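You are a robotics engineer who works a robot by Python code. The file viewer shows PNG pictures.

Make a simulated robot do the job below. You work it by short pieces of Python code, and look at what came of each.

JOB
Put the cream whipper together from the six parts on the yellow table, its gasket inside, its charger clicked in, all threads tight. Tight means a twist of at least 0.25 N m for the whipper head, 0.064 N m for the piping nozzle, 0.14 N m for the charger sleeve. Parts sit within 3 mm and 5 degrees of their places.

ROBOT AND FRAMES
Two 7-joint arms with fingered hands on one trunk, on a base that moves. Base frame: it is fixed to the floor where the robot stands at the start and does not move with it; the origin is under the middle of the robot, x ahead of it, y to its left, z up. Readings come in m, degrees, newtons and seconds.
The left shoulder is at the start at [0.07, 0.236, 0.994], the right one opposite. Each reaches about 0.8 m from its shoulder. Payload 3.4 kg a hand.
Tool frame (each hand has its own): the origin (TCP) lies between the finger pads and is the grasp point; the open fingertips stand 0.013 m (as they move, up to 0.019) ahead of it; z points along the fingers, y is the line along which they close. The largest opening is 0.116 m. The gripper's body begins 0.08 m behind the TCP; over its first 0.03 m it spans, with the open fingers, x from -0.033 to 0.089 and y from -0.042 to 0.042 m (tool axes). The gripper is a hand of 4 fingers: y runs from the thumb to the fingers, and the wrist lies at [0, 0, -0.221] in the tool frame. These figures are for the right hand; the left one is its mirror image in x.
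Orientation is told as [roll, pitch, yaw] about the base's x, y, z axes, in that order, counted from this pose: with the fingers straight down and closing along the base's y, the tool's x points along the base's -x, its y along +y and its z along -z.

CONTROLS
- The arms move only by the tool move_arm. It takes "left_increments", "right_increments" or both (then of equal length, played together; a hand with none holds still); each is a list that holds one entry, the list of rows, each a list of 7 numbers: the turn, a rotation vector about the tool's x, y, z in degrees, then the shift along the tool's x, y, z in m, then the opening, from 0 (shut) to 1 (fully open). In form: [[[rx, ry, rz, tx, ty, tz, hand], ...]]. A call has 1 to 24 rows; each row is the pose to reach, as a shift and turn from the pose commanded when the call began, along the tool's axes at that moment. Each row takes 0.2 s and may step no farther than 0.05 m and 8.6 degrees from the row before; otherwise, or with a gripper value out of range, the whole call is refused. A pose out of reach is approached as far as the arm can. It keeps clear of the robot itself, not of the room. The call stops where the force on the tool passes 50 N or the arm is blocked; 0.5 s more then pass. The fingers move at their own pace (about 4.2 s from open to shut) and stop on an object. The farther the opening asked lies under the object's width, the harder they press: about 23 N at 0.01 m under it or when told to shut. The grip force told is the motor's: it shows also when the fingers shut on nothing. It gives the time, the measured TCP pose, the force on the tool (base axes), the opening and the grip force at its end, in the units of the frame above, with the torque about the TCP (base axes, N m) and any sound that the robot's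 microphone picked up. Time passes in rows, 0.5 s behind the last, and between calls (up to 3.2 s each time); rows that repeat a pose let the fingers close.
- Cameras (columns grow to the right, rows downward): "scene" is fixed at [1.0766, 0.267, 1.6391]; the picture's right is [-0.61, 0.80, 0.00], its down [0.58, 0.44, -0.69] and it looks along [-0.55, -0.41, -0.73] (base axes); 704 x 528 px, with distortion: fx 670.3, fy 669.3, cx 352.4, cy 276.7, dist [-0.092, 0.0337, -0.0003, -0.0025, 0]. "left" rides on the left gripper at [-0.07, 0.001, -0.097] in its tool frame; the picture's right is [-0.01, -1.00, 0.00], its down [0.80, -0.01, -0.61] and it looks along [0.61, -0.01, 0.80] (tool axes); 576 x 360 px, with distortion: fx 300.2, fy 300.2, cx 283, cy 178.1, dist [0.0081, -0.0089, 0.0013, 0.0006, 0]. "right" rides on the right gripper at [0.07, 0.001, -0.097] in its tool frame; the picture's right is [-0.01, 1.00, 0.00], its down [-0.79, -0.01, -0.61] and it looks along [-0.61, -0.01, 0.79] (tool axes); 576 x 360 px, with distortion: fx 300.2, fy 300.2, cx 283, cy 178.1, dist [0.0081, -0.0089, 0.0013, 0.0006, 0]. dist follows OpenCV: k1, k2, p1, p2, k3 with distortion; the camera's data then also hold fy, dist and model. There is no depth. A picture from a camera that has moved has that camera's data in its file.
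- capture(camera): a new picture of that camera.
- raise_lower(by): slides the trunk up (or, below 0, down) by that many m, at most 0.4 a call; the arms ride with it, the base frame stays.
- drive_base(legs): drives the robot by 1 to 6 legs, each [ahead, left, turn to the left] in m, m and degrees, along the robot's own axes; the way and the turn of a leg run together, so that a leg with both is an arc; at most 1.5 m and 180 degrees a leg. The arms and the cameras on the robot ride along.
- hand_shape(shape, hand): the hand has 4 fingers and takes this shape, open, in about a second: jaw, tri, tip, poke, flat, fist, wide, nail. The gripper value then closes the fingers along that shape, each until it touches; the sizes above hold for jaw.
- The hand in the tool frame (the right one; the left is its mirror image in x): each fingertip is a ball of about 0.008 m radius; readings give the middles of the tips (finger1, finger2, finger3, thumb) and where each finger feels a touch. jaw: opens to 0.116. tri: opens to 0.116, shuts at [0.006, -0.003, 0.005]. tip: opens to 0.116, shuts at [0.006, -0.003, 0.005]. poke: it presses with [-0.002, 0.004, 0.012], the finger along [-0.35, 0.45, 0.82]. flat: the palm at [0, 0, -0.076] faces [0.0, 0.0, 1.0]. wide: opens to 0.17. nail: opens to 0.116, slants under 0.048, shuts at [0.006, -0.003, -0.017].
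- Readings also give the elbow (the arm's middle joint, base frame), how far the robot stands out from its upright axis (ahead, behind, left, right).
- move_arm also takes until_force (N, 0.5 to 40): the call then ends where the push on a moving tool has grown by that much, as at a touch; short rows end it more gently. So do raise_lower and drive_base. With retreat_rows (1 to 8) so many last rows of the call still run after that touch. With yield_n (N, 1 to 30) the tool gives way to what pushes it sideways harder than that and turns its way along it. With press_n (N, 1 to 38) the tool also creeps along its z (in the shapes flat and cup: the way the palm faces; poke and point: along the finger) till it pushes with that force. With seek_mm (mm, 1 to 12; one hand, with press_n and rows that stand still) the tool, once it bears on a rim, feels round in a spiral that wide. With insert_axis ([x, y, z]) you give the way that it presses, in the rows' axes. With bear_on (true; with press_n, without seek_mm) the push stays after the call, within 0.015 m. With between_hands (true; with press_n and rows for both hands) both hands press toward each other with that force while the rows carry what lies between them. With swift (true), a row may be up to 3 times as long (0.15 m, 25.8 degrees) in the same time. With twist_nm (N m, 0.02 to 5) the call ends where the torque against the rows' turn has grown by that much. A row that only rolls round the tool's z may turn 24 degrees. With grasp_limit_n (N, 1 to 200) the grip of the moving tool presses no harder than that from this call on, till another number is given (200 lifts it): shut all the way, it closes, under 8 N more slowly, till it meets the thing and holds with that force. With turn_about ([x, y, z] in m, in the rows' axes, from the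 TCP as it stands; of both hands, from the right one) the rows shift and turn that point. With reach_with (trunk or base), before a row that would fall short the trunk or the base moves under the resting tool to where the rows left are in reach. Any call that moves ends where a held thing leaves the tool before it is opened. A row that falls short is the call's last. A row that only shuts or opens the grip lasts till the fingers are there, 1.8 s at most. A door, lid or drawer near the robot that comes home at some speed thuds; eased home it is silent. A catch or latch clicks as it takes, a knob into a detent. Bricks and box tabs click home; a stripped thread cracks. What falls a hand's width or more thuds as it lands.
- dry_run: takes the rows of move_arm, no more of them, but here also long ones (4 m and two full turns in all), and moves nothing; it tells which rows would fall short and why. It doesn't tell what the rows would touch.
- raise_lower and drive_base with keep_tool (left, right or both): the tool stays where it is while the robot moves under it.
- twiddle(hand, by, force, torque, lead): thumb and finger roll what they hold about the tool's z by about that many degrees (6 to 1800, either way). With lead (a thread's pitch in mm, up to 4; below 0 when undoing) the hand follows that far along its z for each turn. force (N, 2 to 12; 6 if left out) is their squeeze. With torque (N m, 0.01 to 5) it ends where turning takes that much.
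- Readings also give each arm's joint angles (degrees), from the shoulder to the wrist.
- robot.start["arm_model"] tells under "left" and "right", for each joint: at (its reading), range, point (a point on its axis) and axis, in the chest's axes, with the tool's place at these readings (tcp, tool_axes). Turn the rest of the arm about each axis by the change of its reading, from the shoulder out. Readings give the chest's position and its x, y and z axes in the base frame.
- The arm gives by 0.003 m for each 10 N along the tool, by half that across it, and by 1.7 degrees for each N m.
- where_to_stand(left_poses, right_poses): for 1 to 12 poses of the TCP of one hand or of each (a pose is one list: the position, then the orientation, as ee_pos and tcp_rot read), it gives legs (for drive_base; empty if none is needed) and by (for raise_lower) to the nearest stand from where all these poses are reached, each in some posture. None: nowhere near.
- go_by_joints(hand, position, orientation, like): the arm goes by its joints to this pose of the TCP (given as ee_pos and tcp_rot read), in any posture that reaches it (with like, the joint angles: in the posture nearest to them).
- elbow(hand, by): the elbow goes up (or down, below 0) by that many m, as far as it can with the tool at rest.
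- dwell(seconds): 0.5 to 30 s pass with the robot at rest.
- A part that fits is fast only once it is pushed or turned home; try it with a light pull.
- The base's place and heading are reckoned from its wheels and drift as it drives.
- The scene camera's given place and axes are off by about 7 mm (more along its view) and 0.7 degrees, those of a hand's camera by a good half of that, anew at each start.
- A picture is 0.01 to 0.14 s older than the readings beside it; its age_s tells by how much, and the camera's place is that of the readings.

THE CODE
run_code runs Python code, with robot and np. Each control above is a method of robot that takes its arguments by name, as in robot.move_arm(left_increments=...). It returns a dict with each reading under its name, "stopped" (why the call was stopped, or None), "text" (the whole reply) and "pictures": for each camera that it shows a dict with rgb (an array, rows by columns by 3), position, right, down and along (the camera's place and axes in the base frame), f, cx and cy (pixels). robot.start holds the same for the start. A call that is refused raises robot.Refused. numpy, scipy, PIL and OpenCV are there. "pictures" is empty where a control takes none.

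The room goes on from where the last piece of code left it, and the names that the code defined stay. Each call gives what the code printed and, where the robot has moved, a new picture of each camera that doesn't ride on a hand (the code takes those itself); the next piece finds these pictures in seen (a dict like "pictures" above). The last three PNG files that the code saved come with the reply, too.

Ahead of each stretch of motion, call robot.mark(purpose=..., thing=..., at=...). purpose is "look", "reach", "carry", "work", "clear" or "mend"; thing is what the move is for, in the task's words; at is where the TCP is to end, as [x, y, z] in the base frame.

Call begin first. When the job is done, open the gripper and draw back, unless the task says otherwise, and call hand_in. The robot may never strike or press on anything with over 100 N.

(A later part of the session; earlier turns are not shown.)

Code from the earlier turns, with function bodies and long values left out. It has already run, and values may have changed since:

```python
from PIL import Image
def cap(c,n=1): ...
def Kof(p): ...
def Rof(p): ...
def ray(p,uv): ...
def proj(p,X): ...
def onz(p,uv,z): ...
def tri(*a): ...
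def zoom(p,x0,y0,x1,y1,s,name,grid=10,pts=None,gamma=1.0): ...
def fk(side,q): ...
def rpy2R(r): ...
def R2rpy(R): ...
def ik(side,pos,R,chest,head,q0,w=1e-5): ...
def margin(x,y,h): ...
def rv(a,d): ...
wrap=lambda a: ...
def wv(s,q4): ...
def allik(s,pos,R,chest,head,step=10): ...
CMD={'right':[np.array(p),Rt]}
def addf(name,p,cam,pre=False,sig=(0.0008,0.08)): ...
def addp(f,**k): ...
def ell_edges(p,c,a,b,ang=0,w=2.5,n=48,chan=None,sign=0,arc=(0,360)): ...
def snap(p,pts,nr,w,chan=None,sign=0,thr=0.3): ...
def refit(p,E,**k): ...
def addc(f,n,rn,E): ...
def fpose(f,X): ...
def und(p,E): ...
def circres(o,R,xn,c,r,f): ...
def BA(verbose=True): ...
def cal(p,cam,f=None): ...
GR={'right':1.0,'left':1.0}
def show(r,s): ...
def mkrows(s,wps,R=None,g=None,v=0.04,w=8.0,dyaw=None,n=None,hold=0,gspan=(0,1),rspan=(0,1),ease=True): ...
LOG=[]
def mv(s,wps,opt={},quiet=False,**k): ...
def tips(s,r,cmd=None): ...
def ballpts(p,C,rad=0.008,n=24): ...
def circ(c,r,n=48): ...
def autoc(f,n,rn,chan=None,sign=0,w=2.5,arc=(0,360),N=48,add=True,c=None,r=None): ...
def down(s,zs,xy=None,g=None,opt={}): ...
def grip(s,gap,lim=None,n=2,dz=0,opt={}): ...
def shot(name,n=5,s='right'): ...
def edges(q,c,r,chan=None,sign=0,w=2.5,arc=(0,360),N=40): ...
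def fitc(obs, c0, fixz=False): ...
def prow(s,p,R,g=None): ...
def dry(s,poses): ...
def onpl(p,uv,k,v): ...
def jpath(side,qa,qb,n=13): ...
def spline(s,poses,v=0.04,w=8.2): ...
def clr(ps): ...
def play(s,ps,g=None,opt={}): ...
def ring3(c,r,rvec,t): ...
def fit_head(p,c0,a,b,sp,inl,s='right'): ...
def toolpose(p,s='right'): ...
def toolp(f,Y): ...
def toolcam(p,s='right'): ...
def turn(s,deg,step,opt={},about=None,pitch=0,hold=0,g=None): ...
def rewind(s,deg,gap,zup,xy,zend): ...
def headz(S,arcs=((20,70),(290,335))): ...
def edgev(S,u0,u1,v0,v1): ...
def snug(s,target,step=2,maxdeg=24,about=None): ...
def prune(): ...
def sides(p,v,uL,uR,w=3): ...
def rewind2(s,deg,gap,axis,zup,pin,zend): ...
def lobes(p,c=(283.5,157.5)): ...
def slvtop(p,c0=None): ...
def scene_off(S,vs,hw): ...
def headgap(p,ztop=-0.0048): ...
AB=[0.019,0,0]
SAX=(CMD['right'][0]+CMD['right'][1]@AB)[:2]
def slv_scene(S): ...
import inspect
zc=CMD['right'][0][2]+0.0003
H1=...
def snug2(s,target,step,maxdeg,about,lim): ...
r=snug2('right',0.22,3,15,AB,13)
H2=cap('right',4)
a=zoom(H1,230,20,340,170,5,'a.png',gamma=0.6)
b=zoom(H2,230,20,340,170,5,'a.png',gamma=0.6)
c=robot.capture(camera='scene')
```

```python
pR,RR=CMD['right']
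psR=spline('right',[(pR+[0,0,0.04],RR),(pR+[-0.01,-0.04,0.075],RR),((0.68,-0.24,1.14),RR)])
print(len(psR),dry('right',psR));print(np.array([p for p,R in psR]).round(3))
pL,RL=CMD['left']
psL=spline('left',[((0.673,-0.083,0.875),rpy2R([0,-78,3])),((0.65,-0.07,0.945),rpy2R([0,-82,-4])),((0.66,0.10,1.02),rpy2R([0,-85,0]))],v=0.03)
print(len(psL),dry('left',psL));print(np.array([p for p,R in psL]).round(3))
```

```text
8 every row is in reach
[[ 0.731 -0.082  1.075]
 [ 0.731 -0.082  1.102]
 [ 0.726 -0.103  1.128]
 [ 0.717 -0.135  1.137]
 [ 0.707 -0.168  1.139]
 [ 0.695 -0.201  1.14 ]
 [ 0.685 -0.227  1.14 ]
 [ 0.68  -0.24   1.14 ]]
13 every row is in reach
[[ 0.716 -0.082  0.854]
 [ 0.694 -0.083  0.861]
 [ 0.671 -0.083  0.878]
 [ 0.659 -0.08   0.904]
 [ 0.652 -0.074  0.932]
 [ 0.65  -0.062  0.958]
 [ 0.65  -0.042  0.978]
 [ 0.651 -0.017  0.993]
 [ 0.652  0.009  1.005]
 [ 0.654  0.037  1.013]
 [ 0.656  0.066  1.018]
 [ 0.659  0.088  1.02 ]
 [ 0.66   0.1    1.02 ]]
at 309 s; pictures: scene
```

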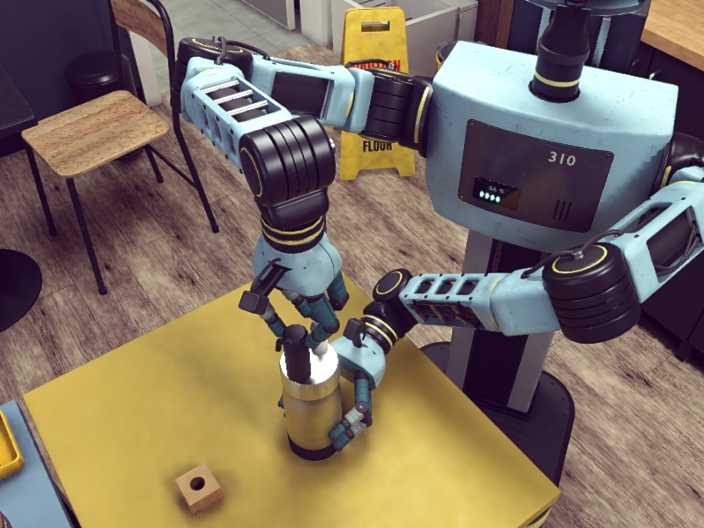

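```python
robot.mark(purpose="clear",thing="charger sleeve",at=[0.68,-0.24,1.14])
g0=0.046/0.116
rows=[[0,0,0,0,0,0,g0]]+[prow('right',p,R,g0 if i<2 else min(1,g0+0.048*(i-1))) for i,(p,R) in enumerate(psR)]
r=robot.move_arm(right_increments=[rows]);LOG.append(r);CMD['right']=[np.array(psR[-1][0]),psR[-1][1]];GR['right']=rows[-1][6]
show(r,'right');print(r['left_contact_force'],r['left_ft_torque'],r['left_ee_pos'],r['left_joint angles'])
S=cap('scene',8);zoom(S,260,305,380,470,6,'a.png',gamma=0.7)
print(dry('left',psL))
```

```text
t 312.2 stopped: None
   right_ee_pos: [0.6799, -0.2392, 1.1402]
   right_tcp_rot: [-0.3, -0.3, -169.4]
   right_contact_force: [0.2, 0.2, -0.4]
   right_ft_torque: [0.0, 0.01, 0.03]
   right_finger_gap: 0.0789
   right_grip_force: 0.0
   right_shape: tip
   right_fingertips: [[0.0193, 0.0472, 0.0046], [-0.0186, 0.0472, 0.0051], [-0.019, -0.0472, 0.005], [0.0183, -0.0472, 0.0051]]
   right_joint angles: [150.4, 62.2, -114.4, 99.2, -57.8, 115.2, -48.5]
   right joints allow a turn about the tool's z of: [220.0, -120.0]
   chest position: [0.2339, -0.0202, 1.0952]
[1.2, 0.3, 0.1] [-0.01, 0.06, -0.06] [0.7308, -0.0805, 0.8533] [90.0, -22.1, -125.7, 88.5, -164.2, 89.2, 36.3]
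every row is in reach
at 312 s; pictures: scene, a.png
```

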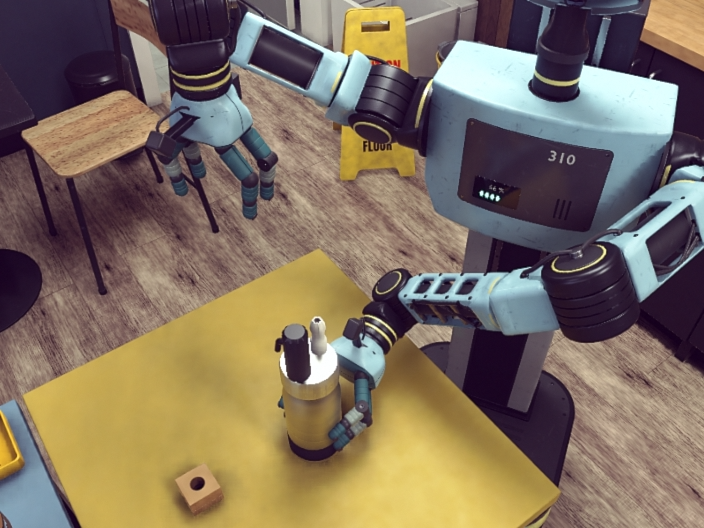

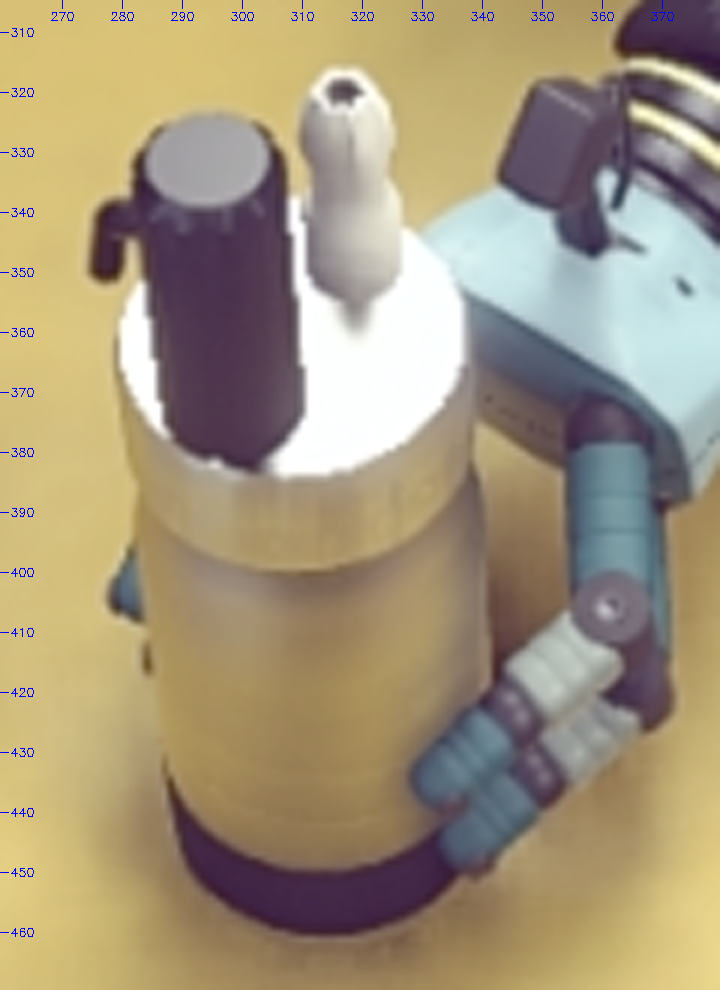

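```python
robot.mark(purpose="clear",thing="cream whipper bottle",at=[0.66,0.10,1.02])
rows=[[0,0,0,0,0,0,1.0]]+[prow('left',p,R,1.0) for p,R in psL]
r=robot.move_arm(left_increments=[rows]);LOG.append(r);CMD['left']=[np.array(psL[-1][0]),psL[-1][1]];GR['left']=1.0
show(r,'left')
S2=cap('scene',8);a=zoom(S,260,305,380,470,5,'a.png',gamma=0.7);b=zoom(S2,260,305,380,470,5,'a.png',gamma=0.7)
Image.fromarray(np.hstack([a,b])).save('a.png')
Image.fromarray(np.hstack([robot.start['pictures']['scene']['rgb'],S2['rgb']])).save('b.png')
L=cap('left',4);zoom(L,0,0,576,360,2,'c.png',gamma=0.8,grid=0)
```

```text
t 316.4 stopped: None
   left_ee_pos: [0.6648, 0.0996, 1.0208]
   left_tcp_rot: [-0.2, -84.4, -0.4]
   left_contact_force: [0.3, -0.4, 0.3]
   left_ft_torque: [0.02, 0.04, -0.02]
   left_finger_gap: 0.1157
   left_grip_force: 0.2
   left_shape: jaw
   left_fingertips: [[-0.0189, 0.0649, 0.0054], [0.0189, 0.0658, 0.0053], [0.019, -0.0667, 0.0052], [-0.0177, -0.0666, 0.0052]]
   left_joint angles: [135.5, 9.7, -130.7, 143.0, -159.6, 89.5, 51.7]
   left joints allow a turn about the tool's z of: [90.0, -130.0]
   chest position: [0.2342, -0.0197, 1.0946]
at 316 s; pictures: scene, a.png, b.png, c.png
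```

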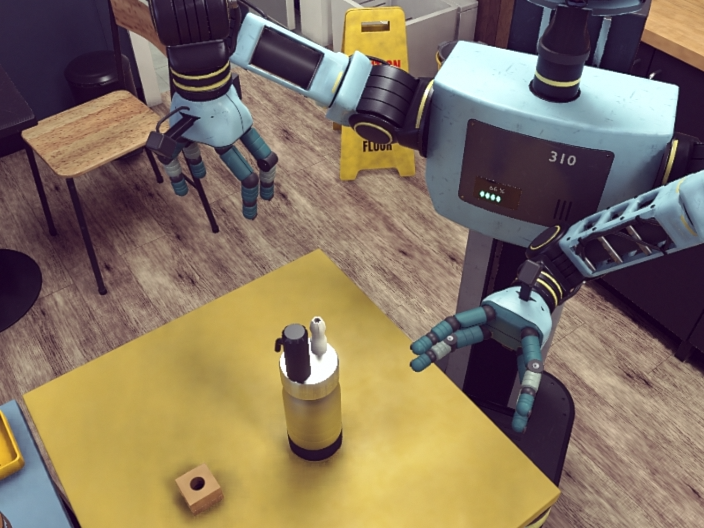

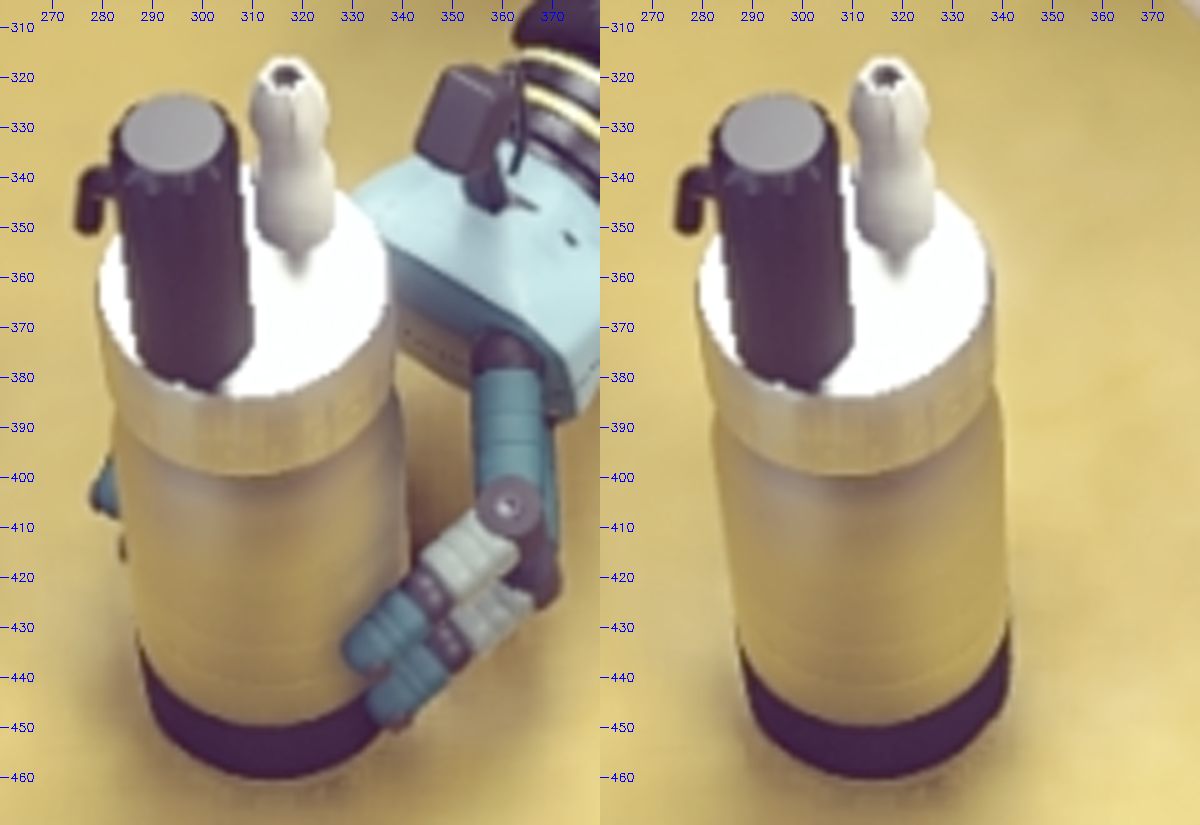

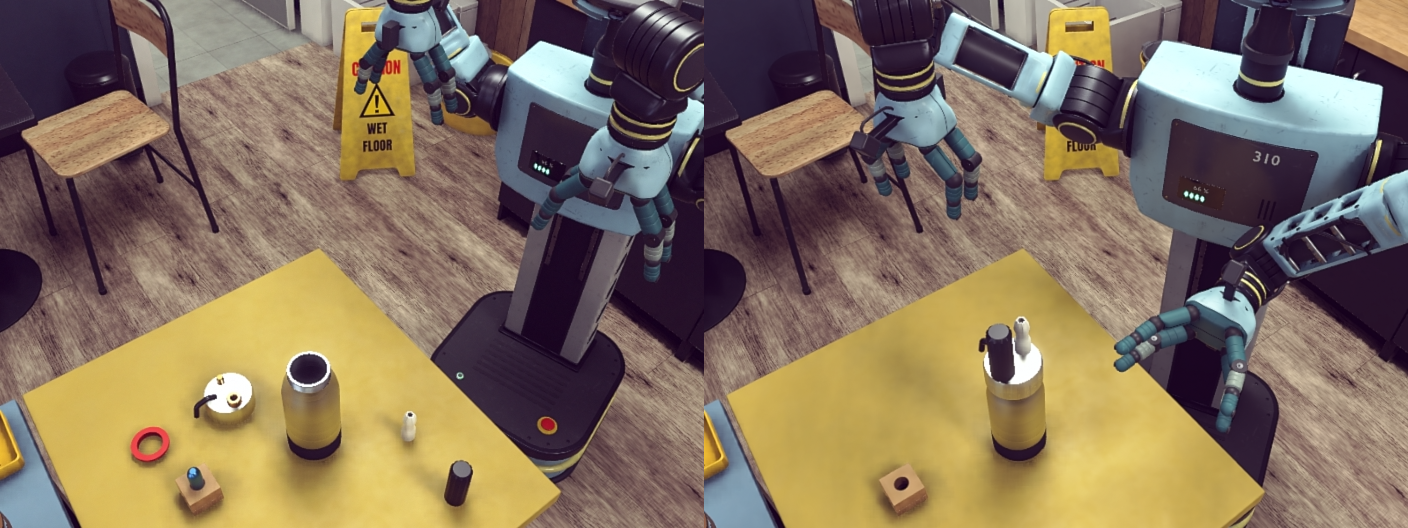

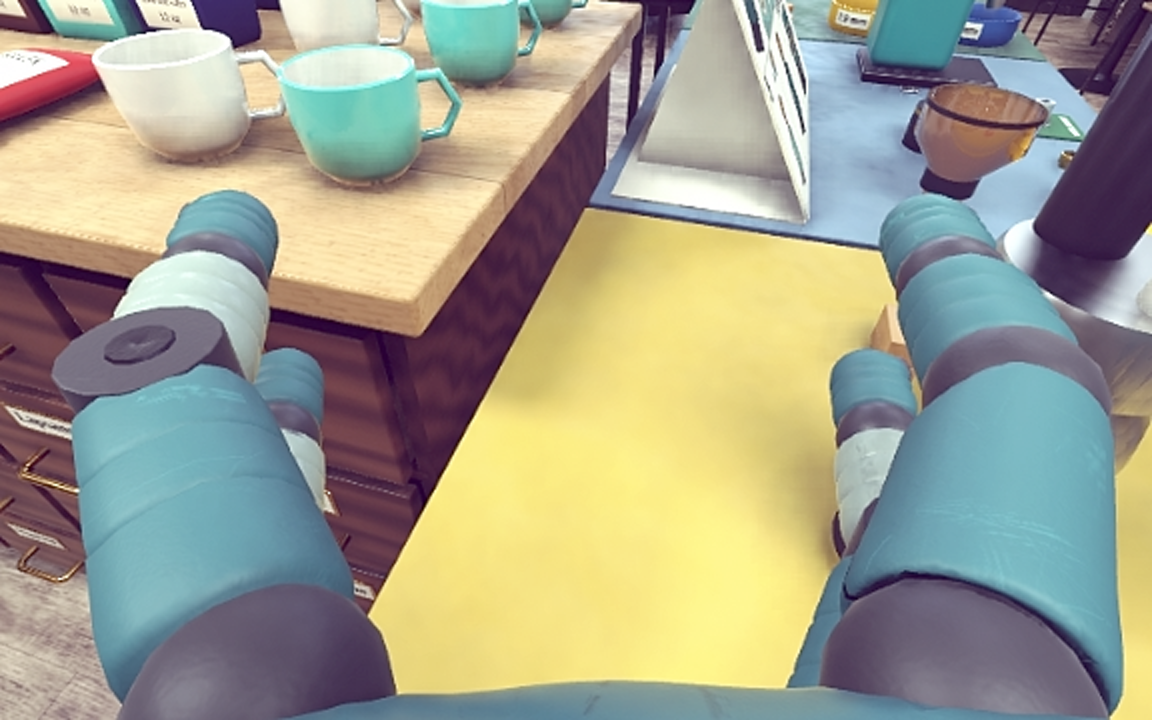

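Request:
hand_in()

```text
Handed in.
```

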